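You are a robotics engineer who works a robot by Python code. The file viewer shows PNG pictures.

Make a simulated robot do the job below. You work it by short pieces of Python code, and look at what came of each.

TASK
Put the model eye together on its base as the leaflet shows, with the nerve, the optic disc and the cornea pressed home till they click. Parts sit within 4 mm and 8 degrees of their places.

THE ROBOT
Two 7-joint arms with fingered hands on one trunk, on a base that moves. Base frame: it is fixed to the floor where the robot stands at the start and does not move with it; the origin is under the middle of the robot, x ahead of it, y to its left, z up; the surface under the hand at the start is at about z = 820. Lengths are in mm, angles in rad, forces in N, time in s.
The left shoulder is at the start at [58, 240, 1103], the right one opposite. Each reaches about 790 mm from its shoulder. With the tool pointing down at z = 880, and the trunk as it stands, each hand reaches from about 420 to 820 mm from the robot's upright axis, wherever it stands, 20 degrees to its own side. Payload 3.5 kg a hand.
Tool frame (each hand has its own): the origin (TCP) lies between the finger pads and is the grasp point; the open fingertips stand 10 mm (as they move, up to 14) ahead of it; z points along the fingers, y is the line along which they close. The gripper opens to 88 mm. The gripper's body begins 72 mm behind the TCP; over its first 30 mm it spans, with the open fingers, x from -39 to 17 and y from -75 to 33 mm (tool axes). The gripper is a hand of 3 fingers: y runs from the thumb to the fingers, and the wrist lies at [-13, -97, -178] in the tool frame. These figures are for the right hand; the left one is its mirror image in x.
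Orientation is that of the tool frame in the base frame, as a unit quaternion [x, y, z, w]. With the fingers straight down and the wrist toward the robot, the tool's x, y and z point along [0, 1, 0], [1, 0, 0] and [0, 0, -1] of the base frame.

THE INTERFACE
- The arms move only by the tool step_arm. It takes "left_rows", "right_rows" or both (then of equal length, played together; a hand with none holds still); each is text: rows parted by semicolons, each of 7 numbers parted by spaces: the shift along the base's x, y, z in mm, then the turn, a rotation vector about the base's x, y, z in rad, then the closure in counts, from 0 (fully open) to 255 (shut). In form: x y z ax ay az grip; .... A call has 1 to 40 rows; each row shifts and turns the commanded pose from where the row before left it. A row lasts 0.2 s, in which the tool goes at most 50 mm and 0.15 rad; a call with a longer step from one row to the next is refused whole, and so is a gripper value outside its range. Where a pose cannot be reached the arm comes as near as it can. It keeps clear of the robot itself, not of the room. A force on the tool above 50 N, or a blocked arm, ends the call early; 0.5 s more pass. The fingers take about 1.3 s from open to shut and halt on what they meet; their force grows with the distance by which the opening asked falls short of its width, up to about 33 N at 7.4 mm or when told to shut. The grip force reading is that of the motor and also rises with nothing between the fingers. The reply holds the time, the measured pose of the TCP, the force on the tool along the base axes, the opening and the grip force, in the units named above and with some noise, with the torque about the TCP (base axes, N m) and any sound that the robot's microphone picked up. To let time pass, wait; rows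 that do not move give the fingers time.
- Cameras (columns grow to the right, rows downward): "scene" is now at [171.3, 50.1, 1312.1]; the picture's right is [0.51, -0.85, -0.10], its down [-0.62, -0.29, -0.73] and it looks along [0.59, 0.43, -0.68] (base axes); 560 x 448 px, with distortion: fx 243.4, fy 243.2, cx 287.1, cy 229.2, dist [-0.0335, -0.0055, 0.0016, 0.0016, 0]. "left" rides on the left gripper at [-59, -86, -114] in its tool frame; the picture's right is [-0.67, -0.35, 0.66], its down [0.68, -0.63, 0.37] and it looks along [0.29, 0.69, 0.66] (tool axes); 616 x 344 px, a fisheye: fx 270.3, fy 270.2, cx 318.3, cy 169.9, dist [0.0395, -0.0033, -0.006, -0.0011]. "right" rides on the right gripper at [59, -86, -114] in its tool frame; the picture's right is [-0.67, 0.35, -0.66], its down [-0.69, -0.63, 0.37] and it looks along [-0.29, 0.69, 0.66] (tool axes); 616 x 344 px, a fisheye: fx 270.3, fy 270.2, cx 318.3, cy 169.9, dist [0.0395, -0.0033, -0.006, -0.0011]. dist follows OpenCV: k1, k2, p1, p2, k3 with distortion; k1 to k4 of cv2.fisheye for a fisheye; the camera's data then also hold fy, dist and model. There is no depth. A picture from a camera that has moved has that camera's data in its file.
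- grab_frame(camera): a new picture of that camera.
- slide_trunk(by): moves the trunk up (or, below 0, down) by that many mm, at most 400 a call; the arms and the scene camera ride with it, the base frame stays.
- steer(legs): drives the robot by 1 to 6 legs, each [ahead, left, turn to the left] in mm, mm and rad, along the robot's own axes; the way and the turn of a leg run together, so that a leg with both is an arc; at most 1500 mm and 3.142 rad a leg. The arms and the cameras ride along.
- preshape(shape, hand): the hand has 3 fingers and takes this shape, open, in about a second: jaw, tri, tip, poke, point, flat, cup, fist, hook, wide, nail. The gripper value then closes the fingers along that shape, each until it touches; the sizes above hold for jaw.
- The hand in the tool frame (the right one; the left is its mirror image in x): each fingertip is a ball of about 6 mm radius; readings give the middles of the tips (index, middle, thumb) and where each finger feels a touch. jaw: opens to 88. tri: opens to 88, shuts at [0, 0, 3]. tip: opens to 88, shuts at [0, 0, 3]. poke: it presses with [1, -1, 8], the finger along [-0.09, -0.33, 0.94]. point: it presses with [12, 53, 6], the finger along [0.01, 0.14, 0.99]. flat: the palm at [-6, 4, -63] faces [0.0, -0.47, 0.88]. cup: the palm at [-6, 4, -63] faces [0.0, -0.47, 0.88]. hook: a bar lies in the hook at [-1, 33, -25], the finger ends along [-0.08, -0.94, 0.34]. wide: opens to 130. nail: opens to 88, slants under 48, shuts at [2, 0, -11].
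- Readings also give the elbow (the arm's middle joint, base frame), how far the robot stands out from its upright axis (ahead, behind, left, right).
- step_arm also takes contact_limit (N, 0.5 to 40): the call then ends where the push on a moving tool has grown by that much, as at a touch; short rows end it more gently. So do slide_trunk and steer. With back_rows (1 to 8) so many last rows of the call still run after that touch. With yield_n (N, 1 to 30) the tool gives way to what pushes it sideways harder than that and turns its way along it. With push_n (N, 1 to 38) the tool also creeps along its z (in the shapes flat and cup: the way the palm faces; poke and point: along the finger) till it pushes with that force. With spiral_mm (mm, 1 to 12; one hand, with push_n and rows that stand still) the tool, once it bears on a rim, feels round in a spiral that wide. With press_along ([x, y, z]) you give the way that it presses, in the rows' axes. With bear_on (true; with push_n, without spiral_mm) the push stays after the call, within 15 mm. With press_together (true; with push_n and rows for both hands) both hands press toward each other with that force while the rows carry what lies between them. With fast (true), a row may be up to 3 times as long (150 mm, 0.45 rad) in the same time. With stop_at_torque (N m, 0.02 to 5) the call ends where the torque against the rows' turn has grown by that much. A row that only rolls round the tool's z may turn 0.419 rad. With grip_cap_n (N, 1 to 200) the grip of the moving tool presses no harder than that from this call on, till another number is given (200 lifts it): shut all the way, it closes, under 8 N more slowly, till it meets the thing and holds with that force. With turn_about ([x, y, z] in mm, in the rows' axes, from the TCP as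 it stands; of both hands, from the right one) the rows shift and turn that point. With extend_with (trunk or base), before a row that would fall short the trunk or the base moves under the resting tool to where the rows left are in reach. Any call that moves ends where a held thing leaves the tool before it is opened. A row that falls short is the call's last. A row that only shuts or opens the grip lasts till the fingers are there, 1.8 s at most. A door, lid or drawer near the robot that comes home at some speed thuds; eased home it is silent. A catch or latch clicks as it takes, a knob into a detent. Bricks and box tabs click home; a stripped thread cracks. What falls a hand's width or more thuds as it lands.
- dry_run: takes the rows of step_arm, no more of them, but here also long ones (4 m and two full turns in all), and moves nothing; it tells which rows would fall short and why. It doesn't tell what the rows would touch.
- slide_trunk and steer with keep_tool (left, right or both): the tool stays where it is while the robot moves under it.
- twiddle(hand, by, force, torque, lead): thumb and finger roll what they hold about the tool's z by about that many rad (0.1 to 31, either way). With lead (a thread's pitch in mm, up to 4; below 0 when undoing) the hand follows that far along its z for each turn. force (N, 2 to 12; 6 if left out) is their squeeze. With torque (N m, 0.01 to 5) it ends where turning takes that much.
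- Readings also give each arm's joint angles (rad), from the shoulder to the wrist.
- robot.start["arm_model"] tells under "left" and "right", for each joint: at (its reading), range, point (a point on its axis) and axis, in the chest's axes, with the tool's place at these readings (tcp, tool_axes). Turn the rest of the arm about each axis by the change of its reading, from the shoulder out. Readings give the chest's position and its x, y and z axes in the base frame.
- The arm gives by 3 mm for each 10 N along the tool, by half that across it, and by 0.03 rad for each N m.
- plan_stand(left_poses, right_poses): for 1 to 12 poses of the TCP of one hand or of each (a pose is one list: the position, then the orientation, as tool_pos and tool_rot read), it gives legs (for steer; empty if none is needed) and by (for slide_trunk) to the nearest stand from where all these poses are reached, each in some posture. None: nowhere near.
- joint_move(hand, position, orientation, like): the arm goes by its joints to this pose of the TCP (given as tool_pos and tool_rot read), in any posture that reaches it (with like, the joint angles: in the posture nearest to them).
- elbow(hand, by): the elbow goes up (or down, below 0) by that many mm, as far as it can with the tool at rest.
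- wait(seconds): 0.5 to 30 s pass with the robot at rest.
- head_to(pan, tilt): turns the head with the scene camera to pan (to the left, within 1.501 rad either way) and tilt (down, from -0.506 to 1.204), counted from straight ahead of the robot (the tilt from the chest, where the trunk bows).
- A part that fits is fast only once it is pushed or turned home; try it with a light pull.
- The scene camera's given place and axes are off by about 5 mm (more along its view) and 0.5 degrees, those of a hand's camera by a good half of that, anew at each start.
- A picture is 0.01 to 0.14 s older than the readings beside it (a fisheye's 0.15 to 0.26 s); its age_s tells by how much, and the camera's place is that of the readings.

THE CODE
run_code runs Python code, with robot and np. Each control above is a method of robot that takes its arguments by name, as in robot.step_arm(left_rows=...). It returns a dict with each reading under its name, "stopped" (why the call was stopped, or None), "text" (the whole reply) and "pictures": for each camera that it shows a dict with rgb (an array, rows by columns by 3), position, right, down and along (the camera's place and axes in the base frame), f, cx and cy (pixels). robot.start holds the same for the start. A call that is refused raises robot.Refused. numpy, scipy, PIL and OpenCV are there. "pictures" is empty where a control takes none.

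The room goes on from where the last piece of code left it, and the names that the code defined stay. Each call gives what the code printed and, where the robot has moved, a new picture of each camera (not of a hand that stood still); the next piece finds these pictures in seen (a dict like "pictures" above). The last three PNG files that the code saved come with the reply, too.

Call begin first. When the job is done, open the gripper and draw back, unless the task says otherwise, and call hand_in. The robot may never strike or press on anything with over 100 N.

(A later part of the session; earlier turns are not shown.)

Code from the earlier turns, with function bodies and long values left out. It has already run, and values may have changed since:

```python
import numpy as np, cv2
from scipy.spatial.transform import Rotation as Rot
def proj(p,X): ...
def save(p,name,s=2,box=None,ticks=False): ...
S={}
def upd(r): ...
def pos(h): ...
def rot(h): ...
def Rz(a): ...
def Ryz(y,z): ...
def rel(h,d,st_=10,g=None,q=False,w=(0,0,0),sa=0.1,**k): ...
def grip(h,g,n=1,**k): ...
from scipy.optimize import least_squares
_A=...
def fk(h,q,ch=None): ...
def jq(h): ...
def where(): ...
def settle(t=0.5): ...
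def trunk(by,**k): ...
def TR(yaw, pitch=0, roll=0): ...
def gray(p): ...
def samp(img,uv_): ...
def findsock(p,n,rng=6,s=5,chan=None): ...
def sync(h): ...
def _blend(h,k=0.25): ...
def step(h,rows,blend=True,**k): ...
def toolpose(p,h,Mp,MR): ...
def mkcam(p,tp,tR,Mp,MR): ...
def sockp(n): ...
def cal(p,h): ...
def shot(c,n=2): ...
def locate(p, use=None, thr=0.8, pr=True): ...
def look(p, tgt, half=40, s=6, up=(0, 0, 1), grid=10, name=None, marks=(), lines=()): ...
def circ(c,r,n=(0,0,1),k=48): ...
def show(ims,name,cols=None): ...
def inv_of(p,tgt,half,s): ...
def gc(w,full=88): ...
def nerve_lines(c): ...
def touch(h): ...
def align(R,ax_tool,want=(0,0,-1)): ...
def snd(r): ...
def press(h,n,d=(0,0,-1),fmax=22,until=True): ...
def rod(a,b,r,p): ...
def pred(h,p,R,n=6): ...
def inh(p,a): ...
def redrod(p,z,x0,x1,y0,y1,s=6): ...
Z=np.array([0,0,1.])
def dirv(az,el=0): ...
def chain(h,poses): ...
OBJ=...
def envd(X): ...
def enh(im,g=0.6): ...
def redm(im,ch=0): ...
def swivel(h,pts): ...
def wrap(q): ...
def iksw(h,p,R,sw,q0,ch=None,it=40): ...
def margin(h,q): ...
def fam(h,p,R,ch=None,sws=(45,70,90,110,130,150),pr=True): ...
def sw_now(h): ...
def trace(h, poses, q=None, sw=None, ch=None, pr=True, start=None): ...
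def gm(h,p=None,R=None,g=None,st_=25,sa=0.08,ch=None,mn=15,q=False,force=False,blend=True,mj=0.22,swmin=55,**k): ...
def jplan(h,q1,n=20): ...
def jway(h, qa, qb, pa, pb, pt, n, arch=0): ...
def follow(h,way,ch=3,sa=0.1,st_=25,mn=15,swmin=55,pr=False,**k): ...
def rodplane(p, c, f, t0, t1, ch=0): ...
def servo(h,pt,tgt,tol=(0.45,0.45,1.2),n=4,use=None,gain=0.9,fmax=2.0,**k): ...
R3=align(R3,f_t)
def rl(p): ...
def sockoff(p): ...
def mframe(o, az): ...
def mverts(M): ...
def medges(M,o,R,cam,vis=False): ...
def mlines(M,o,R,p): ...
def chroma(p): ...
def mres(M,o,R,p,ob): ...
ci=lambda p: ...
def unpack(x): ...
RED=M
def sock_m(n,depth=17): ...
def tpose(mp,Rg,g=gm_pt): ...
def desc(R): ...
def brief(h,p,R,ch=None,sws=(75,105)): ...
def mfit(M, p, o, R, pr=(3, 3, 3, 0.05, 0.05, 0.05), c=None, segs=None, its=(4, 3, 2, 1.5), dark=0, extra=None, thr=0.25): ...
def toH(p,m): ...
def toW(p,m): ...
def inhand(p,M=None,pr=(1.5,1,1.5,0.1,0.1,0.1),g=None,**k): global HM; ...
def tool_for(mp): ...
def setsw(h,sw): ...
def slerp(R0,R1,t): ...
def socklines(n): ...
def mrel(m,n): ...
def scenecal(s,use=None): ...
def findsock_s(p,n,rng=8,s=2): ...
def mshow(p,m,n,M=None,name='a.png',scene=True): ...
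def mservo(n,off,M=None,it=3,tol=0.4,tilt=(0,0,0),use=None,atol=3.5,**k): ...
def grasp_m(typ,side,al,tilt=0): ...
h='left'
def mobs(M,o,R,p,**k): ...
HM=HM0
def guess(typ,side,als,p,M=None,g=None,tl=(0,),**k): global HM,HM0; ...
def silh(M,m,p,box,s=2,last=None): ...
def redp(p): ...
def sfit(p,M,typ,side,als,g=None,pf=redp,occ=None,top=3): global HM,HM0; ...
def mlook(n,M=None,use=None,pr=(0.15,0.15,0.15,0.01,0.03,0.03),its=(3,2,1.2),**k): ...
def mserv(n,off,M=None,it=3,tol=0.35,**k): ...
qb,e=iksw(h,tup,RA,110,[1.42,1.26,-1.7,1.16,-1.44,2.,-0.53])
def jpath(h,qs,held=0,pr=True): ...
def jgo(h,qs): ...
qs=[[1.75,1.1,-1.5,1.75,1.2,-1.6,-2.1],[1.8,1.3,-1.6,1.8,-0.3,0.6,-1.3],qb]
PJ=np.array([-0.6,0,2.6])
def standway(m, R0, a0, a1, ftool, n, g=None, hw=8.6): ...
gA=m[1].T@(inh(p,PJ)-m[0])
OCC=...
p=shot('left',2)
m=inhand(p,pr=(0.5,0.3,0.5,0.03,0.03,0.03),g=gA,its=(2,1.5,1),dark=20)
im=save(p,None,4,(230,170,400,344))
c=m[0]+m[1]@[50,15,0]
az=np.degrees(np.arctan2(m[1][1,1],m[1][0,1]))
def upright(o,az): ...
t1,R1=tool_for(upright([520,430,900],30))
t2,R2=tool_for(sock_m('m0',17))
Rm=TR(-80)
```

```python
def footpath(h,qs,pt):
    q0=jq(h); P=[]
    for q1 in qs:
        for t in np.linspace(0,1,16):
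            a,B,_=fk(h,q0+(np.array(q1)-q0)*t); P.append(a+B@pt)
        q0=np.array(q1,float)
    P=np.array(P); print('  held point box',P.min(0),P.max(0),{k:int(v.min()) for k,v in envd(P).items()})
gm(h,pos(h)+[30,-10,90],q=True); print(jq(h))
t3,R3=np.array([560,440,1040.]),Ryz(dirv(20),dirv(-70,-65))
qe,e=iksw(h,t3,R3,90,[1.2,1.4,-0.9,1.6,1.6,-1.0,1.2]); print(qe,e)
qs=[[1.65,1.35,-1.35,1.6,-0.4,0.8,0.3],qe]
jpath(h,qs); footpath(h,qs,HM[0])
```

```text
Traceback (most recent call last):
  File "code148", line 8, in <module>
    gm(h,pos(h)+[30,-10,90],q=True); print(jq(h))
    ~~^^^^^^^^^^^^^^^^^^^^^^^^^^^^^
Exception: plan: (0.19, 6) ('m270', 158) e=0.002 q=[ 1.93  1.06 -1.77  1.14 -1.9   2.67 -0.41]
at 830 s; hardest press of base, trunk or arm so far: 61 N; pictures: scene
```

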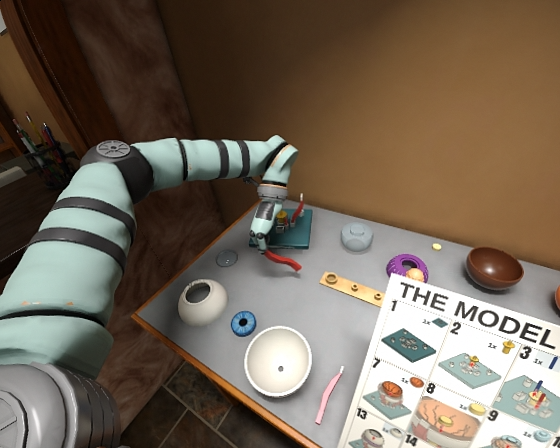

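```python
gm(h,[480,455,1030],Rz(35)@rot(h),q=True); gm(h,[490,450,1050],Rz(35)@rot(h),q=True); print(jq(h),desc(rot(h)),sw_now(h))
t3,R3=np.array([540,440,1050.]),Ryz(dirv(20),dirv(-70,-65))
qe,e=iksw(h,t3,R3,90,[1.2,1.4,-0.9,1.6,1.6,-1.0,1.2]); print(qe,e)
qs=[[1.65,1.45,-1.35,1.8,0.1,0.2,0.9],qe]
jpath(h,qs); footpath(h,qs,HM[0])
```

```text
[ 1.7   1.48 -1.39  1.49 -1.22  1.78  1.27] y az -88 z az -156 el -87 99.02474126791415
[ 1.07  1.61 -0.66  1.99  1.77 -1.15  1.42] 7.404086095282856e-05
  to [ 644.8   335.45 1153.44] y az -79 z az -15 el -31 dev 33 zmin 1054 {'ledge': 319, 'lwall': 569, 'bwall': 210, 'leaf': 224, 'table': 234, 'sclera1': 228, 'sclera2': 211, 'vit': 238, 'cil': 290, 'gland': 228, 'eye': 240, 'm270': 216} ('ledge', 129) m 0.71
  to [ 539.99  440.   1050.  ] y az 20 z az -70 el -65 dev 60 zmin 1050 {'ledge': 340, 'lwall': 584, 'bwall': 194, 'leaf': 272, 'table': 229, 'sclera1': 250, 'sclera2': 239, 'vit': 230, 'cil': 315, 'gland': 259, 'eye': 207, 'm270': 164} ('ledge', 78) m 0.52
  held point box [505.89 346.65 953.75] [ 741.08  492.45 1153.27] {'ledge': 309, 'lwall': 544, 'bwall': 105, 'leaf': 298, 'table': 133, 'sclera1': 193, 'sclera2': 144, 'vit': 153, 'cil': 237, 'gland': 226, 'eye': 113, 'm270': 74}
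at 836 s; hardest press of base, trunk or arm so far: 61 N; pictures: scene, left
```

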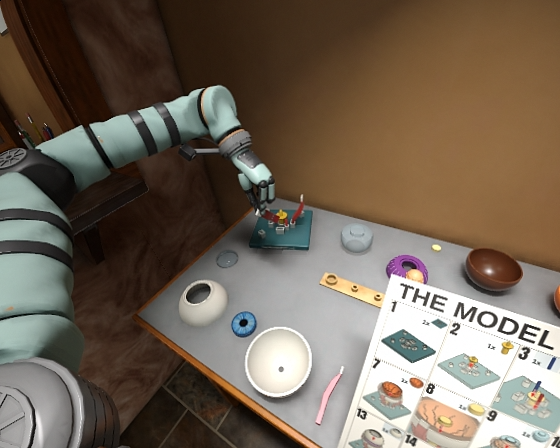

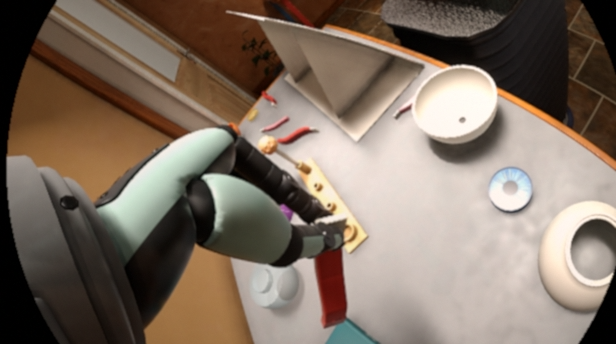

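```python
jgo(h,qs)
p=shot('left',2); m=sfit(p,RED,1,1,range(30,90,3),g=gA,occ=OCC); m=inhand(p,pr=(0.5,0.3,0.5,0.03,0.03,0.03),g=gA,its=(2,1.5,1),dark=20); print(m[0],m[1][:,0])
c=m[0]+m[1]@[50,15,0]
show([enh(look(p,c,45,6,lines=mlines(RED,*m,p)),0.8)],'a.png')
t1,R1=tool_for(upright([540,420,835],30)); print(t1,desc(R1),trace(h,[(t1,R1)],pr=False))
```

```text
left p=[ 644.7  334.5 1153.5] F=[-0.4 -0.2  0.2] T=[-0.01  0.02 -0.01] open=0.3 ff=6.2
[1.667, 1.456, -1.353, 1.812, 0.082, 0.187, 0.93] [227.4, 580.7, 1204.3]
Traceback (most recent call last):
  File "code150", line 1, in <module>
    jgo(h,qs)
    ~~~^^^^^^
  File "code140", line 14, in jgo
    p_,R_,_=fk(h,np.array(q,float)); r=jmove(h,p_,R_,q); sync(h)
                                       ~~~~~^^^^^^^^^^^
Refused: it found no way there; nothing moved
at 838 s; hardest press of base, trunk or arm so far: 61 N; pictures: scene, left
```

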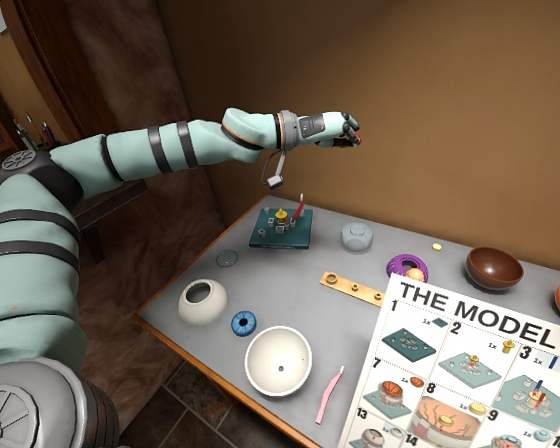

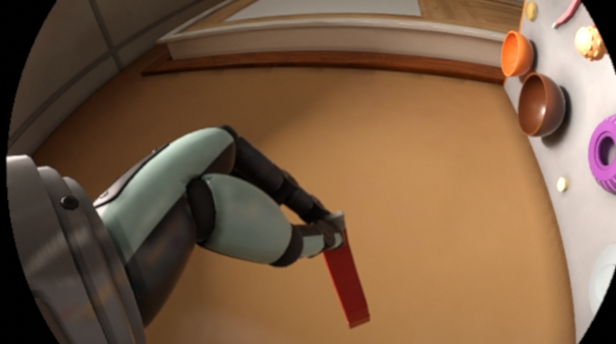

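```python
qs=[[1.45,1.4,-1.05,1.7,1.0,-0.6,0.9]]
jpath(h,qs); footpath(h,qs,HM[0])
jgo(h,qs); print(sw_now(h),desc(rot(h)))
p=shot('left',2); m=sfit(p,RED,1,1,range(30,90,3),g=gA,occ=OCC); print(m[0],m[1][:,0])
t1,R1=tool_for(upright([600,470,930],30)); print(t1,desc(R1),trace(h,[(t1,R1)],pr=False))
t2,R2=tool_for(sock_m('m0',-20)); print(t2,desc(R2),trace(h,[(t1,R1),(t2,R2)],pr=False))
```

```text
to [ 686.96  455.95 1129.11] y az -14 z az 3 el -50 dev 29 zmin 1129 {'ledge': 405, 'lwall': 592, 'bwall': 149, 'leaf': 271, 'table': 309, 'sclera1': 370, 'sclera2': 391, 'vit': 258, 'cil': 320, 'gland': 262, 'eye': 241, 'm270': 177} ('ledge', 107) m 0.81
  held point box [ 724.93  379.96 1072.89] [ 754.73  537.91 1161.05] {'ledge': 372, 'lwall': 517, 'bwall': 80, 'leaf': 373, 'table': 252, 'sclera1': 439, 'sclera2': 382, 'vit': 249, 'cil': 336, 'gland': 321, 'eye': 175, 'm270': 122}
left p=[ 687.2  455.5 1129.6] F=[-0.2 -0.8  0.2] T=[-0.05  0.01  0.03] open=0.3 ff=6.0
[1.447, 1.401, -1.044, 1.707, 1.012, -0.607, 0.894] [232.7, 583.9, 1175.4]
90.7019971039087 y az -14 z az 3 el -50
sfit [ 54.26  -3.38 -11.47   2.84   4.27] -2289
[ 710.95  518.47 1042.75] [-0.43 -0.62  0.65]
[ 621.39  488.33 1035.85] y az 27 z az -48 el -53 (array([ 1.06,  1.5 , -0.79,  1.76,  1.45, -0.72,  1.34]), (0.75, 4), ('ledge', 66), np.float64(7.940341778546445e-05))
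[714.59 594.83 985.5 ] y az 26 z az -48 el -53 (array([ 1.31,  1.17, -1.08,  0.89,  2.2 , -0.66,  0.33]), (0.66, 5), ('ledge', 66), np.float64(0.001963610276662182))
at 841 s; hardest press of base, trunk or arm so far: 61 N; pictures: scene, left
```

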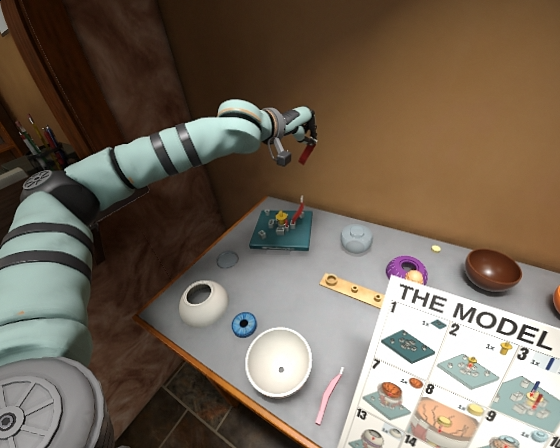

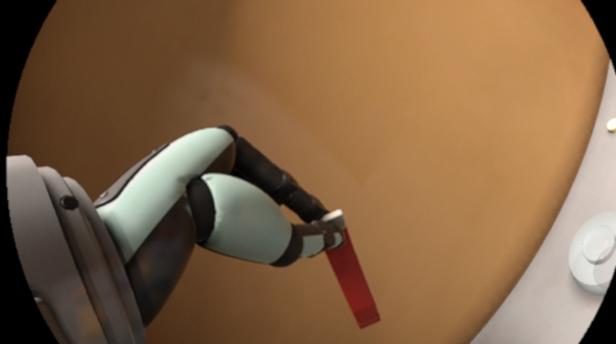

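```python
Rg=grasp_m(1,1,60); HM=HM0=(Rg.T@(-gA)+PJ,Rg.T)
t1,R1=tool_for(upright([545,430,880],30)); print(t1,desc(R1),trace(h,[(t1,R1)],pr=False))
gm(h,t1+[20,0,60],R1,q=True); gm(h,t1,R1,q=True)
p=shot('left',2); m=sfit(p,RED,1,1,range(40,90,3),g=gA,occ=OCC); m=inhand(p,pr=(1.5,0.3,1.5,0.05,0.05,0.05),g=gA,its=(2,1.5,1),dark=20); print(m[0],m[1][:,0],S['left_touch'])
c=m[0]+m[1]@[60,15,0]
show([enh(look(p,c,45,6),0.8),enh(look(p,c,45,6,lines=mlines(RED,*m,p)),0.8)],'a.png')
```

```text
[568.82 444.58 983.22] y az 30 z az -60 el -60 (array([ 0.96,  1.49, -0.73,  1.98,  1.41, -1.03,  1.7 ]), (0.54, 4), ('ledge', 58), np.float64(0.00010655529789459091))
sfit [58.26  0.86 -2.09  0.52  2.59] -2015
mfit n 67 rms 0.36 shift [14.39 -0.12  0.19] rot [-0.89 -0.02  2.4 ]
   foot in tool [ 43.77 -35.36  75.  ] rot vs grasp [-1.75 -0.01  4.49] pinch [87.43 28.58  1.3 ]
[537.47 425.97 895.71] [0.08 0.01 1.  ] [[-0.6, 1.7, 4.1], None, [-0.5, -1.6, 2.4]]
at 848 s; hardest press of base, trunk or arm so far: 61 N; pictures: scene, left, a.png
```

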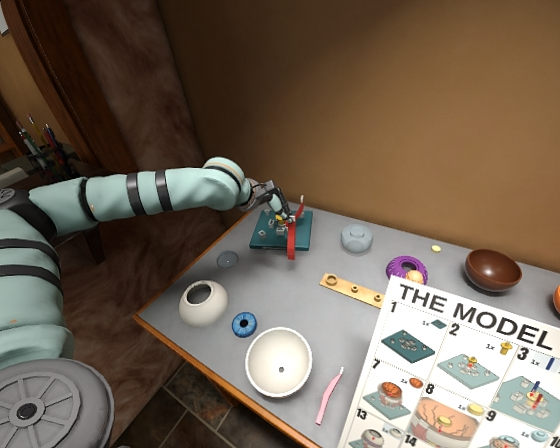

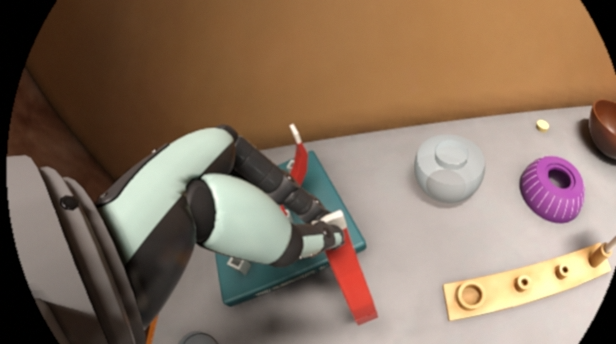

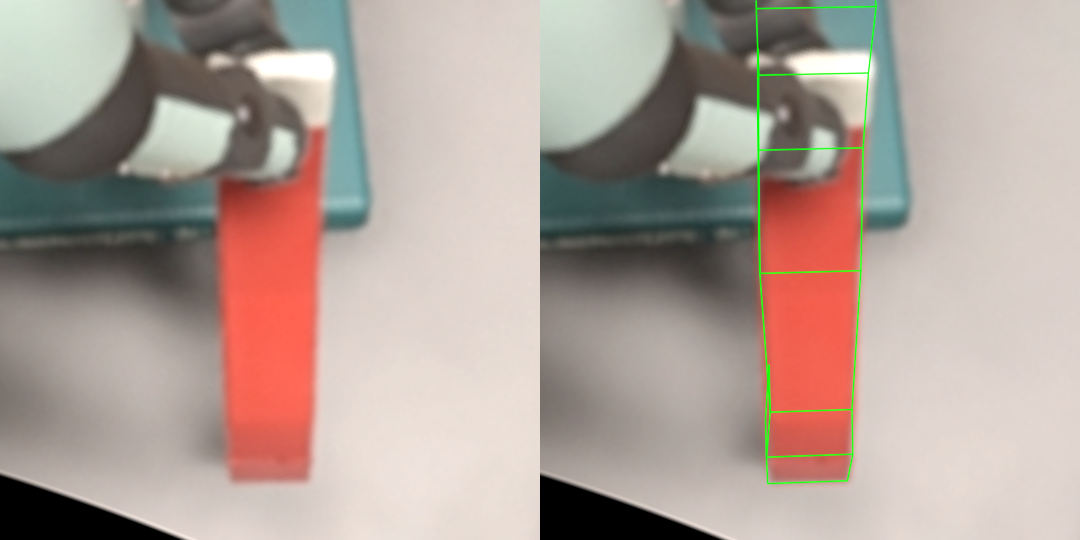

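```python
def mfit(M,p,o,R,pr=(3,3,3,0.05,0.05,0.05),c=None,segs=None,its=(4,3,2,1.5),dark=0,extra=None,thr=0.25):
    c=np.zeros(3) if c is None else np.array(c,float); pr=np.array(pr,float)
    def ps(x):
        R2=R@Rot.from_rotvec(x[3:]).as_matrix(); return o+R@(c+x[:3])-R2@c,R2
    x=np.zeros(6); rb=lambda r:np.sign(r)*np.sqrt(2*(np.sqrt(1+r*r)-1))
    for rng in its:
        ob=mobs(M,*ps(x),p,rng=rng,segs=segs,dark=dark,thr=thr)
        s=least_squares(lambda x:np.r_[x/pr,0.6*rb(mres(M,*ps(x),p,ob)/0.4)],x,x_scale=pr); x=s.x
    print('mfit n',len(ob),'rms %.2f'%np.std(mres(M,*ps(x),p,ob)),'shift',x[:3],'rot',np.degrees(x[3:]))
    mfit.ob=ob
    return ps(x)
m=sfit(p,RED,1,1,range(50,70,3),g=gA,occ=OCC); m2=inhand(p,pr=(0.4,0.2,0.7,0.04,0.05,0.05),g=gA,its=(2,1.5,1),dark=20); print(m2[0],m2[1][:,0])
s=shot('scene',3); s['position']=s['position']-2.9*np.array(s['right'])-2.2*np.array(s['down'])
show([enh(look(p,c,45,6,lines=mlines(RED,*m,p)),0.8),enh(look(p,c,45,6,lines=mlines(RED,*m2,p)),0.8),look(s,c,67,4,lines=mlines(RED,*m2,s))],'a.png')
```

```text
sfit [58.29  1.06 -2.15 -0.59  2.53] -2012
mfit n 70 rms 0.41 shift [ 0.19 -0.04 -0.35] rot [1.35 0.7  0.59]
   foot in tool [ 50.9  -32.78  87.19] rot vs grasp [0.27 0.73 2.73] pinch [100.46  28.04   1.77]
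[539.72 427.32 881.6 ] [ 0.06 -0.01  1.  ]
at 849 s; hardest press of base, trunk or arm so far: 61 N; pictures: scene, a.png
```

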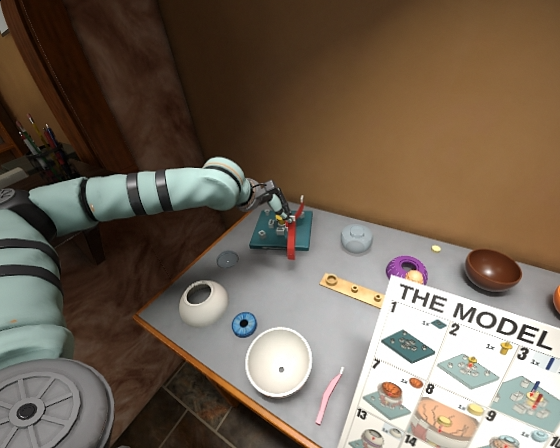

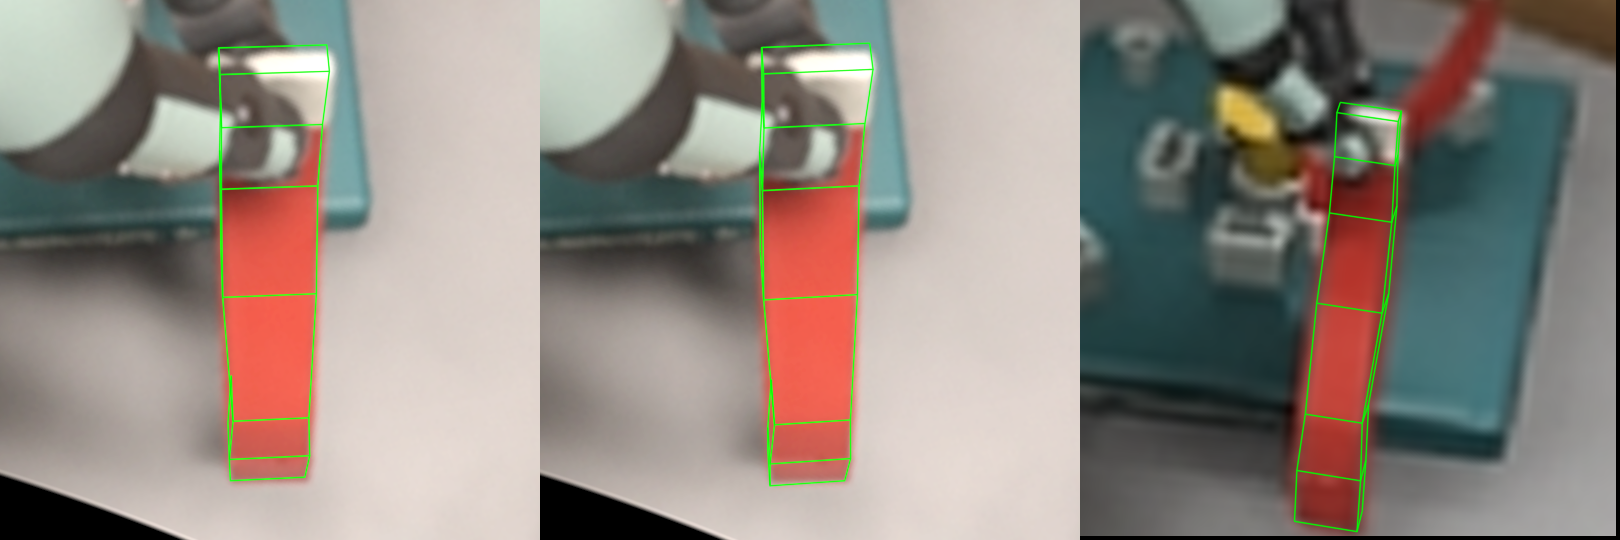

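```python
HM=toH(p,m); HM=(HM[0]+HM[1]@[-0.8,0,0],HM[1]); gA=HM[1].T@(PJ-HM[0]); print(gA)
pa=tool_for(upright([560,500,930],29.7)); pb=tool_for(upright([620,560,930],29.7)); pc=tool_for(sock_m('m0',-65)); pd=tool_for(sock_m('m0',-14))
print(trace(h,[pa,pb,pc,pd],pr=False))
for a_ in(pa,pb,pc): gm(h,*a_,q=True)
gm(h,*pd,st_=12)
p,m,d=mlook('m0',g=gA,pr=(0.15,0.15,0.15,0.01,0.04,0.04),its=(4,3,2,1.2)); mshow(p,m,'m0')
```

```text
[101.48  27.92   1.43]
(array([ 1.47,  1.13, -1.34,  0.8 ,  2.22, -0.77,  0.57]), (0.6, 5), ('ledge', 87), np.float64(0.0006499900413484748))
err 1.1 mm 0.1 deg q [ 1.32  1.1  -0.94  0.83  1.92 -0.91  0.69] sw 82 ('ledge', 123) left p=[715.5 594.2 976.5] F=[ 1.1  0.4 -0.2] T=[0.03 0.01 0.01] open=0.3 ff=6.3
mfit n 71 rms 0.62 shift [ 0.03 -0.03 -0.08] rot [-0.01  0.8   0.89]
   foot in tool [ 52.3  -33.28  87.28] rot vs grasp [-1.09  0.81  3.03] pinch [101.45  27.95   1.51]
>> foot (h,o,t) [14.79 -2.3   0.46] tilt [0.03 0.78 0.87] F [-0.16 -0.11 -0.35]
scenecal ['a', 'm90', 'm180', 'm270', 'p2'] [-2.93 -2.21] 0.11
at 856 s; hardest press of base, trunk or arm so far: 61 N; pictures: scene, left, a.png
```

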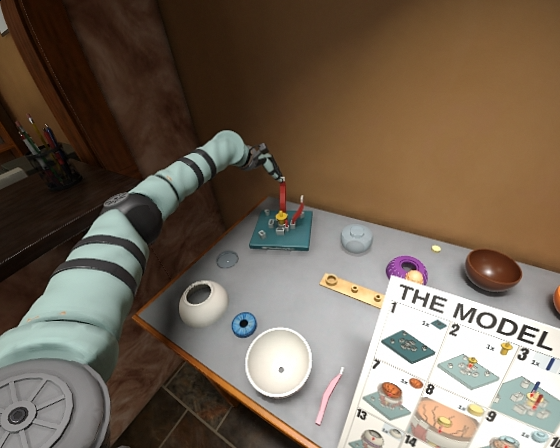

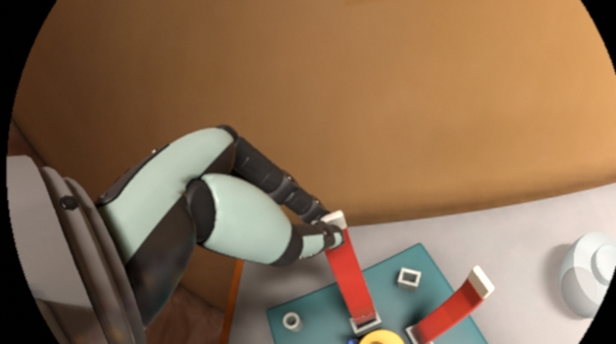

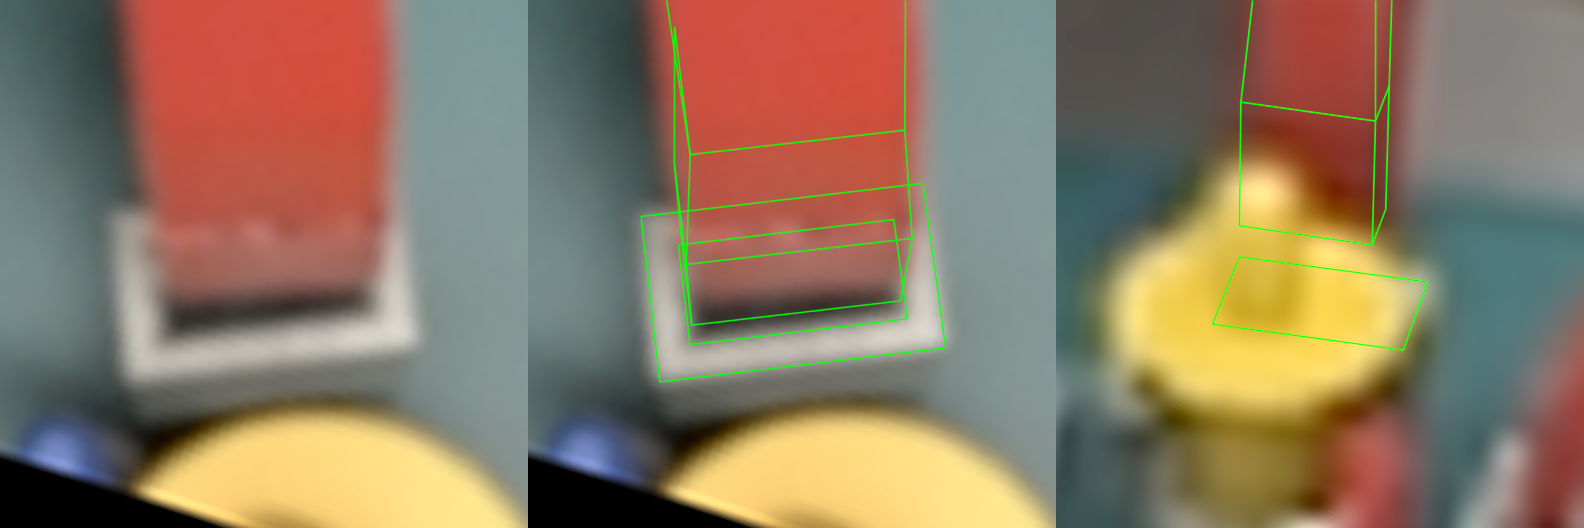

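```python
o_,R_=sock_m('m0',0)
rel(h,R_@[-11.5,1.0,-0.3],st_=3,q=True)
def prof(p,a,b,ts=(-5,-2.5,0,2.5,5),ax=None,n=81):
    s=np.linspace(0,1,n); X=np.array(a)+s[:,None]*(np.array(b)-a)
    return np.mean([samp(p['rgb'].astype(np.float32),proj(p,X+t_*ax)[None])[0] for t_ in ts],0)
p,m,d=mlook('m0',g=gA,pr=(0.15,0.15,0.15,0.01,0.04,0.04),its=(3,2,1.2),thr=0.12); mshow(p,m,'m0',scene=False)
y=prof(p,o_+R_@[0,-9,0],o_+R_@[0,3,0],ax=R_[:,2],n=25)
for k_,v in zip(np.linspace(-9,3,25),y): print(k_,v.round(),end='; ')
```

```text
mfit n 71 rms 0.43 shift [ 0.03 -0.03 -0.08] rot [0.03 0.21 0.5 ]
   foot in tool [ 52.37 -34.16  86.86] rot vs grasp [-1.06  1.02  3.53] pinch [101.43  27.97   1.59]
>> foot (h,o,t) [ 3.22 -1.43  0.07] tilt [0.08 1.04 1.33] F [ 0.12 -0.18  0.07]
-9.0 [86. 87. 79.]; -8.5 [87. 87. 79.]; -8.0 [95. 94. 86.]; -7.5 [114. 112. 103.]; -7.0 [138. 134. 125.]; -6.5 [157. 152. 142.]; -6.0 [165. 159. 149.]; -5.5 [160. 153. 144.]; -5.0 [141. 135. 127.]; -4.5 [115. 108. 101.]; -4.0 [81. 74. 68.]; -3.5 [52. 43. 38.]; -3.0 [39. 25. 21.]; -2.5 [49. 28. 24.]; -2.0 [71. 43. 38.]; -1.5 [92. 57. 51.]; -1.0 [108.  67.  60.]; -0.5 [117.  71.  64.]; 0.0 [124.  74.  66.]; 0.5 [128.  75.  67.]; 1.0 [132.  76.  68.]; 1.5 [136.  76.  68.]; 2.0 [140.  76.  67.]; 2.5 [145.  76.  67.]; 3.0 [150.  76.  67.];
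at 858 s; hardest press of base, trunk or arm so far: 61 N; pictures: scene, left, a.png
```

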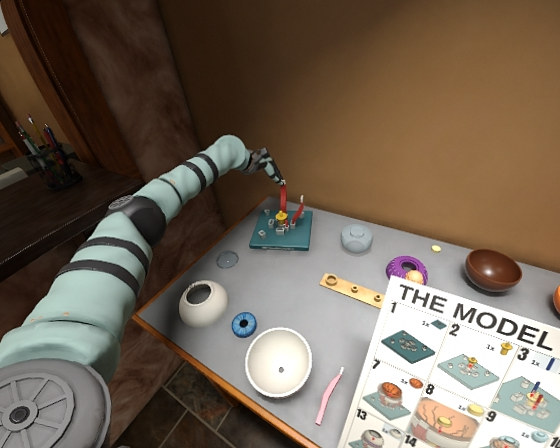

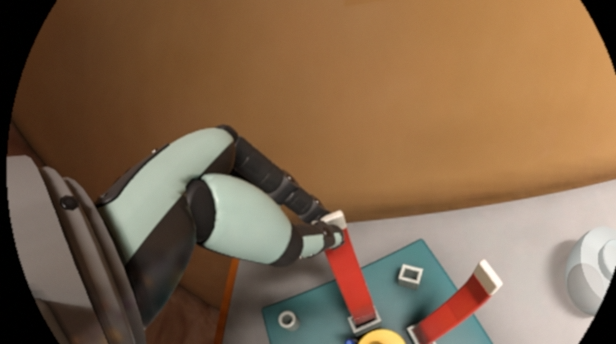

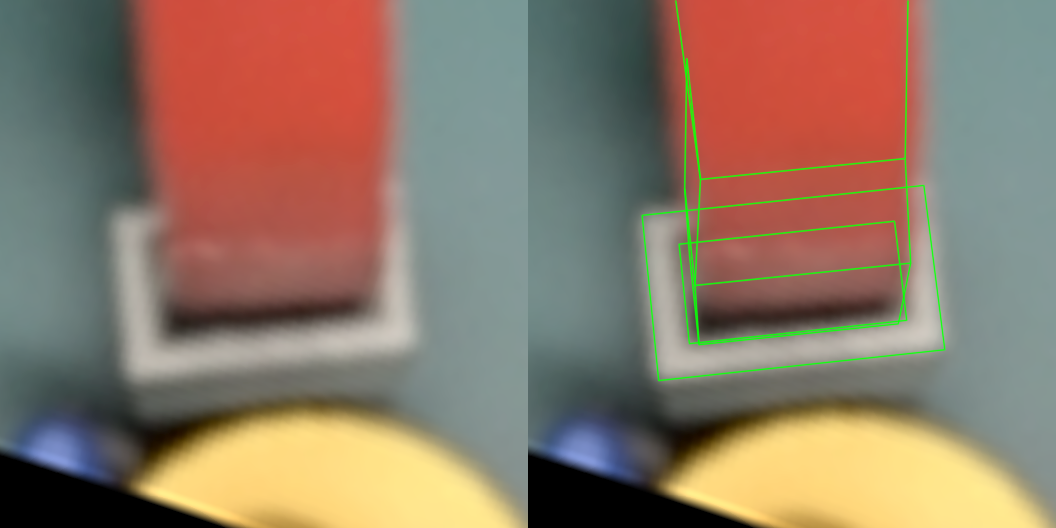

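```python
def about(h,c,Rw,d=(0,0,0),**k):
    # turn the tool by Rw about world point c and shift by d, relative to the present pose
    t=pos(h); dp=np.array(c)+Rw@(t-np.array(c))-t+np.array(d,float); w=Rot.from_matrix(Rw).as_rotvec()
    return rel(h,dp,w=w,sa=0.03,st_=3,q=True,**k)
about(h,m[0],Rz(2),R_@[-0.5,-0.7,0])
def footgap(p,n):
    o_,R_=sock_m(n,0); out=[]
    for ts in((-6,-5,-4),(4,5,6)):
        y=prof(p,o_+R_@[0,-8,0],o_+R_@[0,4,0],ts=ts,ax=R_[:,2],n=121); s=np.linspace(-8,4,121)
        g=np.gradient(y[:,0]); j=np.argmin(g[:70]); k=j+5+np.argmax(g[j+5:]); out.append((round(s[j],1),round(s[k],1)))
    print('rim edge, foot edge',out)
settle(0.5); p=locate(shot('left',3),pr=False); m=toW(p,HM); print(mrel(m,'m0')); footgap(p,'m0'); mshow(p,m,'m0',scene=False)
```

```text
(array([ 2.28, -2.61, -0.16]), array([2.01, 1.  , 1.45]))
rim edge, foot edge [(np.float64(-4.8), np.float64(-0.1)), (np.float64(-5.0), np.float64(-0.4))]
at 859 s; hardest press of base, trunk or arm so far: 61 N; pictures: scene, a.png
```

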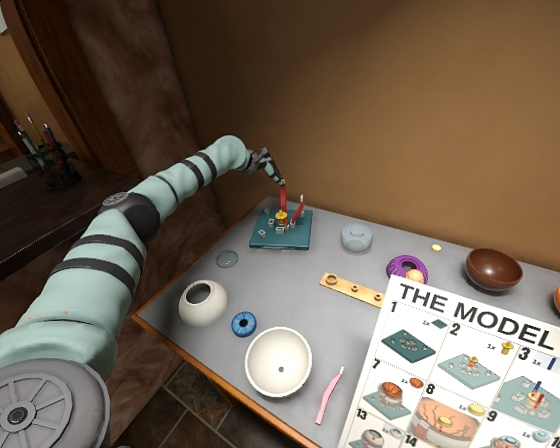

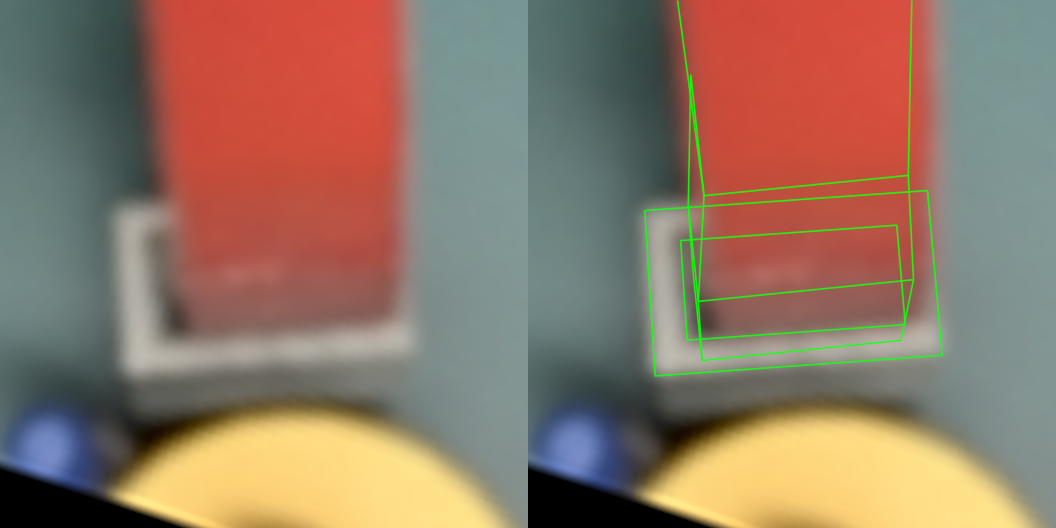

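```python
rel(h,R_@[0,1.5,1.3],st_=1,q=True)
settle(0.5); p=locate(shot('left',3),pr=False); m=toW(p,HM); print(mrel(m,'m0')); footgap(p,'m0'); mshow(p,m,'m0',scene=False)
```

```text
(array([ 3.  , -1.84,  1.14]), array([1.99, 1.  , 1.45]))
rim edge, foot edge [(np.float64(-4.5), np.float64(-2.6)), (np.float64(-4.7), np.float64(-2.1))]
at 861 s; hardest press of base, trunk or arm so far: 61 N; pictures: scene, a.png
```

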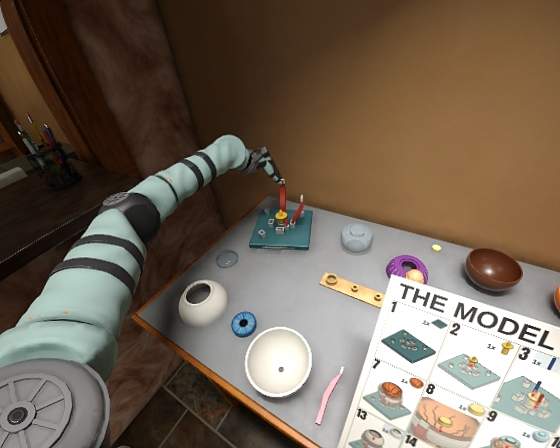

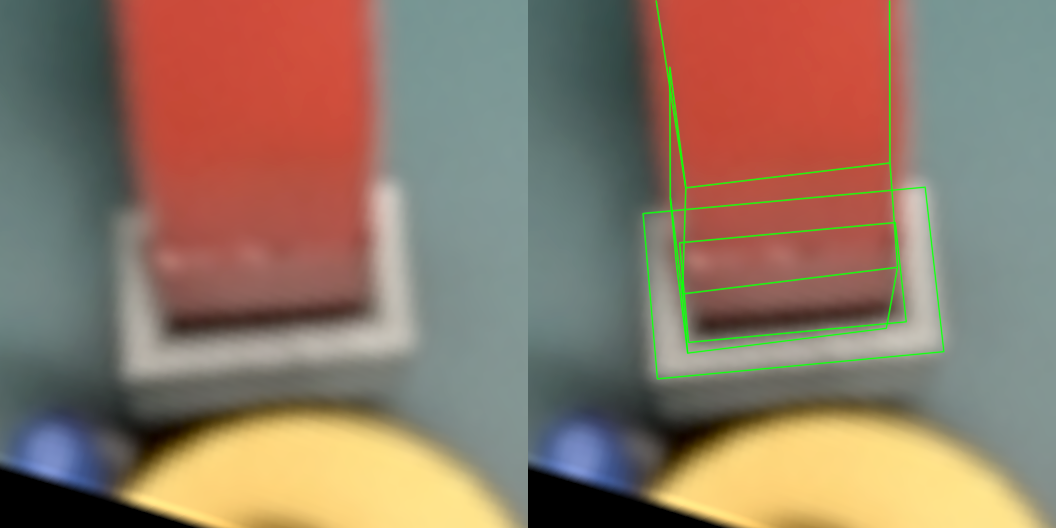

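```python
rel(h,R_@[-1.5,-0.45,-0.5],st_=2,q=True)
r=rel(h,R_@[-5.5,0,0],st_=1.5,contact_limit=2.5)
settle(0.5); print(S['left_mean force']); p=locate(shot('left',3),pr=False); m=toW(p,HM); print(mrel(m,'m0')); footgap(p,'m0'); mshow(p,m,'m0',scene=False)
```

```text
left p=[716.1 594.6 957.8] F=[-0.6 -0.5 -0.4] T=[-0.01  0.02  0.  ] open=0.3 ff=5.9
[-0.26, 0.37, -0.5]
(array([-3.67, -2.03,  0.63]), array([2.03, 1.02, 1.44]))
rim edge, foot edge [(np.float64(-4.7), np.float64(-2.5)), (np.float64(-4.5), np.float64(-2.6))]
at 864 s; hardest press of base, trunk or arm so far: 61 N; pictures: scene, left, a.png
```

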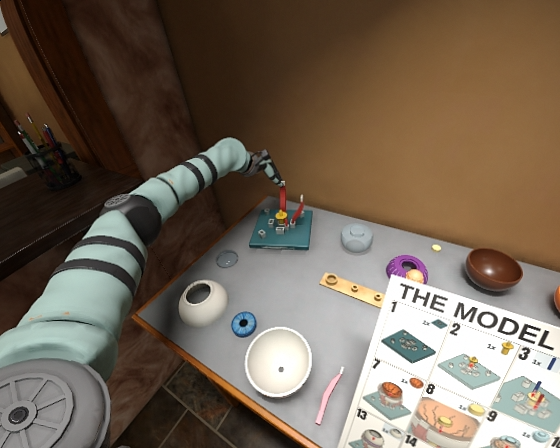

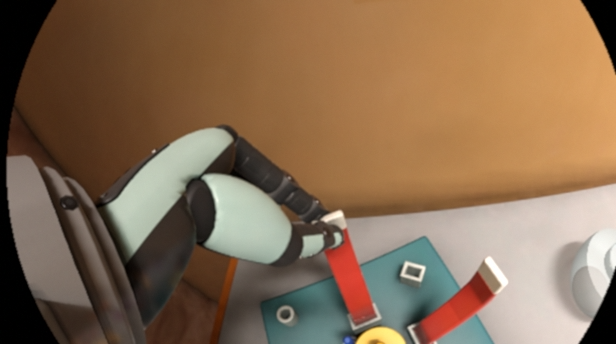

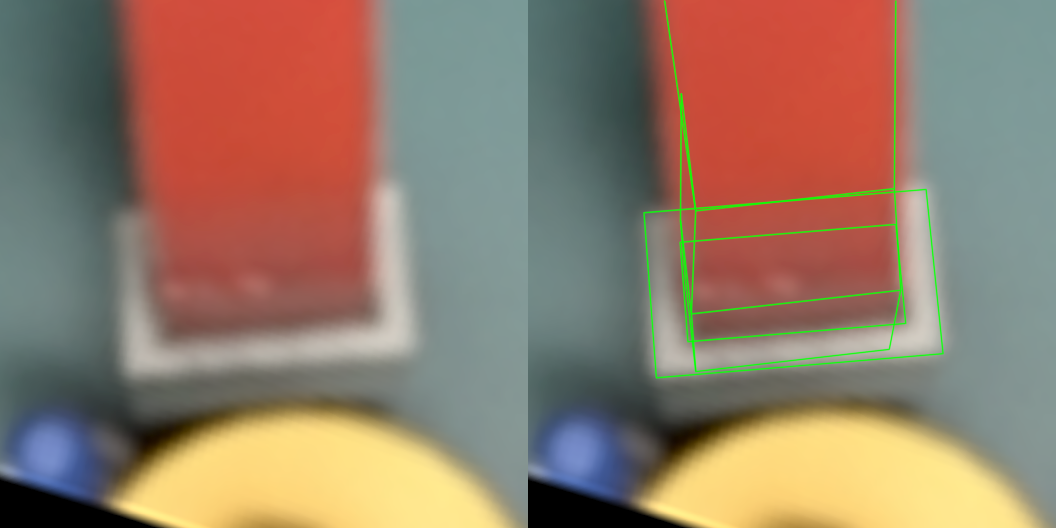

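```python
r=rel(h,R_@[-15,0.5,0.5],st_=1.5,contact_limit=2.5)
settle(0.5); print(S['left_mean force']); p=locate(shot('left',2),pr=False); ph=R_.T@(inh(p,PJ)-o_); print('pinch',ph,'depth',gA[0]-ph[0])
if gA[0]-ph[0]>15.5:
    grip(h,gc(12)); grip(h,gc(26),grip_cap_n=200); sync(h); gm(h,pos(h)-rot(h)[:,2]*40,st_=8,q=True)
    p=locate(shot('left',2)); m=sock_m('m0',17); c=m[0]+m[1]@[60,15,0]; s=scenecal(shot('scene',3))
    show([enh(look(p,c,50,5,lines=mlines(RED,*m,p)),0.8),look(s,c,70,3.5,lines=mlines(RED,*m,s))],'a.png')
```

```text
left p=[715.8 595.  946.7] F=[ 0.4 -0.8  1.8] T=[0.01 0.01 0.01] open=0.3 ff=5.9 STOP:stopped in row 11 (left hand): the force on the tool changed by as much as was asked; the commanded pose now lies on the row's line, as far along as the tool got
[0.33, 0.23, 0.93]
pinch [85.05 28.27  2.54] depth 16.439328327428342
left p=[715.7 595.1 946.3] F=[-0.3 -0.1 -0.3] T=[-0.01 -0.01 -0.03] open=12.8 ff=0.1
left p=[715.8 595.  946.3] F=[ 0.3 -0.1  1.1] T=[ 0.02 -0.01  0.01] open=25.1 ff=0.0
locate ['p1', 'g'] shift [ 0.21 -0.87  0.06] [-0.03 -0.01 -0.04] rms px 0.09
scenecal ['a', 'm90', 'm180', 'm270', 'p2'] [-2.87 -1.92] 0.09
at 872 s; hardest press of base, trunk or arm so far: 61 N; pictures: scene, left, a.png
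```

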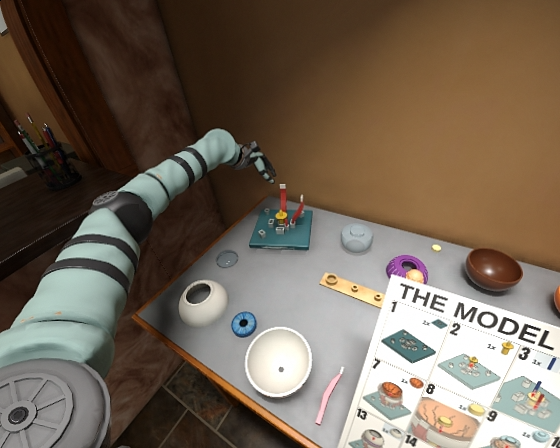

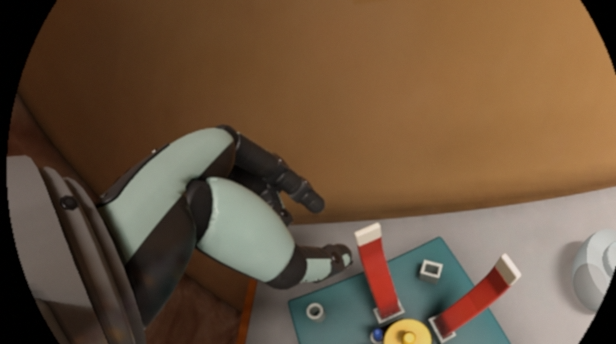

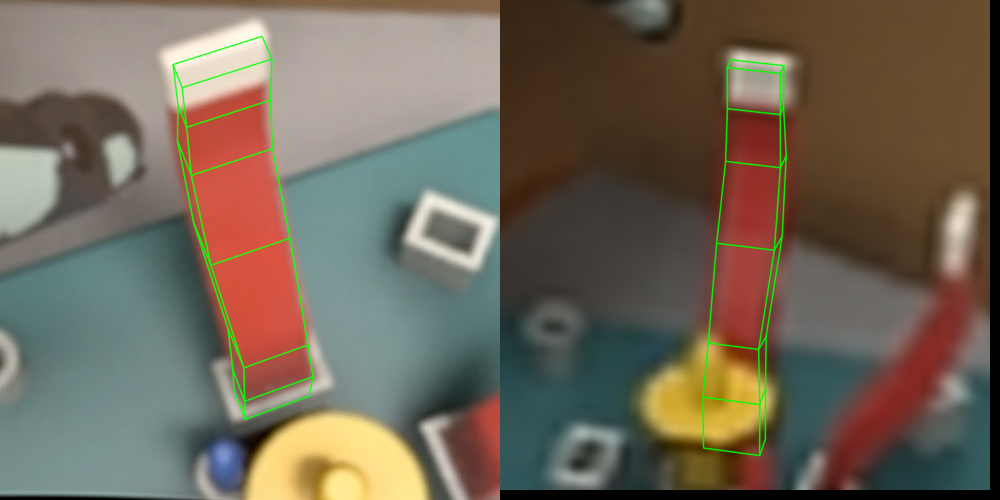

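```python
OBJ['m0']=(list(sockp('m0')[:2]+30*dirv(29.7)[:2]),12,955)
gm(h,pos(h)+[-40,-20,80],q=True)
trunk(130); sync(h); where()
print(_A['right'][5].T)
for tp_ in([430,260,1250],[470,200,1250]):
    for R_ in(TR(0,30),TR(-30,30),TR(-50,45)):
        print(tp_,end=' '); brief(h,tp_,R_,sws=(50,75))
```

```text
trunk None [51.3, 66.7, 1255.1] [0.044, 0.0081, 0.999] [-331.0, 124.0]
robot uv [74.73 57.62] hd 0.7 chest [51.3, 66.7, 1255.1] [0.044, 0.0081, 0.999] out [712.0, 249.0, 530.0, 478.0] trunk [-331.0, 124.0]
left uv [ 748.55  482.49 1186.7 ] elb [ 333.37  501.85 1257.8 ] [ 1.2   1.06 -0.6   0.89  1.71 -1.21  0.88] {'ledge': 193, 'lwall': 348, 'bwall': 182, 'leaf': 343, 'table': 367, 'sclera1': 336, 'sclera2': 307, 'vit': 437, 'cil': 538, 'gland': 491, 'eye': 340, 'm270': 312, 'm0': 303}
right uv [ 509.75  -89.   1358.3 ] elb [ 289.44 -353.81 1454.6 ] [ 2.17  1.25 -1.35  1.89 -2.04  1.84 -2.59] {'ledge': 794, 'lwall': 933, 'bwall': 396, 'leaf': 309, 'table': 431, 'sclera1': 517, 'sclera2': 705, 'vit': 664, 'cil': 622, 'gland': 511, 'eye': 776, 'm270': 721, 'm0': 787}
[[-1.15 -0.4  -2.57  0.03 -2.86 -2.86 -3.  ]
 [ 2.97  2.57  2.57  2.51  2.86  2.86  3.  ]]
[430, 260, 1250] y az 0 z az 0 el -60
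[430, 260, 1250] y az -30 z az -30 el -60
[430, 260, 1250] y az -50 z az -50 el -45
    b-1 sw50 [ 0.51  0.96  0.01  2.34  1.78 -1.    0.26] m 0.18 ('ledge', 93)
    b-1 sw75 [ 0.56  1.35 -0.22  2.34  1.82 -0.51  0.1 ] m 0.17 ('ledge', 115)
    b+1 sw50 [ 0.51  0.96  0.01  2.34 -1.89  1.    2.86] m 0.14 ('ledge', 93)
[470, 200, 1250] y az 0 z az 0 el -60
[470, 200, 1250] y az -30 z az -30 el -60
    b-1 sw50 [ 0.96  0.73 -0.32  2.36  1.41 -1.73  1.17] m 0.16 ('ledge', 183)
    b-1 sw75 [ 1.17  1.09 -0.63  2.37  1.31 -1.31  1.27] m 0.14 ('ledge', 186)
    b+1 sw75 [ 1.17  1.09 -0.63  2.37 -2.56  1.31 -2.61] m 0.14 ('ledge', 186)
[470, 200, 1250] y az -50 z az -50 el -45
    b-1 sw50 [ 0.73  0.83 -0.24  2.27  1.51 -1.    0.43] m 0.24 ('ledge', 133)
    b-1 sw75 [ 0.92  1.19 -0.57  2.28  1.37 -0.55  0.52] m 0.23 ('ledge', 140)
at 876 s; hardest press of base, trunk or arm so far: 61 N; pictures: scene, right, left
```

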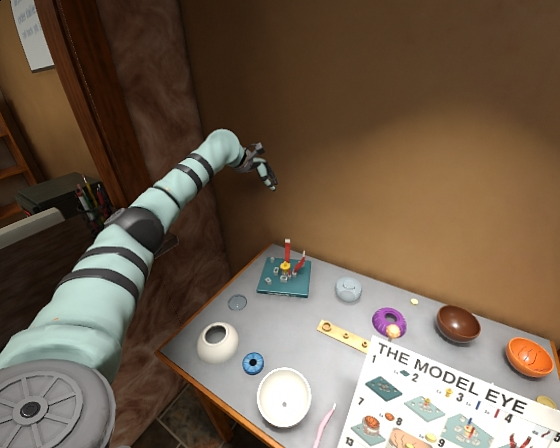

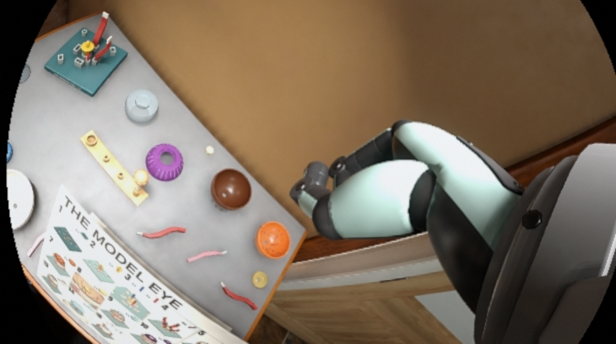

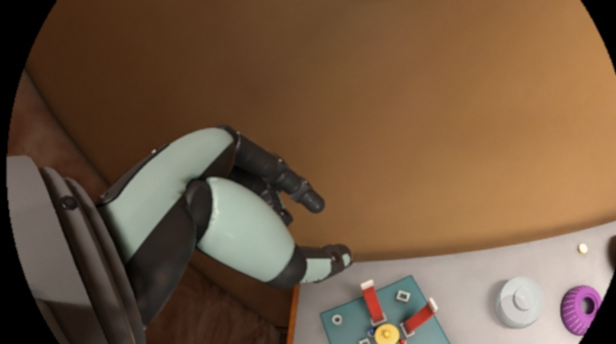

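```python
gm(h,[640,430,1250],TR(0,25),q=True); gm(h,[560,270,1250],TR(-15,25))
upd(robot.head_to(pan=-1.2,tilt=0.8)); s1=shot('scene',1)
upd(robot.head_to(pan=-0.7,tilt=0.45)); s2=shot('scene',1)
show([save(s1,None,1.5),save(s2,None,1.5)],'a.png'); where()
```

```text
err 2.4 mm 0.4 deg q [ 1.25  1.07 -0.72  2.07  1.32 -1.38  1.25] sw 76 ('ledge', 205) left p=[ 559.6  269.2 1252.2] F=[-0.5 -0.1  0.4] T=[-0.03 -0.05 -0.01] open=25.1 ff=0.1
robot uv [74.83 57.61] hd 0.7 chest [51.3, 65.5, 1256.6] [0.0437, 0.0075, 0.999] out [549.0, 249.0, 510.0, 478.0] trunk [-331.0, 124.0]
left uv [ 595.11  177.74 1251.5 ] elb [ 339.36  501.31 1269.1 ] [ 1.26  1.07 -0.72  2.06  1.32 -1.38  1.25] {'ledge': 206, 'lwall': 370, 'bwall': 342, 'leaf': 215, 'table': 381, 'sclera1': 344, 'sclera2': 322, 'vit': 453, 'cil': 476, 'gland': 372, 'eye': 465, 'm270': 435, 'm0': 484}
right uv [ 508.55  -90.83 1359.9 ] elb [ 286.39 -350.69 1459.2 ] [ 2.17  1.24 -1.35  1.88 -2.04  1.84 -2.59] {'ledge': 796, 'lwall': 935, 'bwall': 396, 'leaf': 310, 'table': 432, 'sclera1': 519, 'sclera2': 706, 'vit': 666, 'cil': 625, 'gland': 514, 'eye': 779, 'm270': 723, 'm0': 789}
at 888 s; hardest press of base, trunk or arm so far: 61 N; pictures: scene, left, a.png
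```

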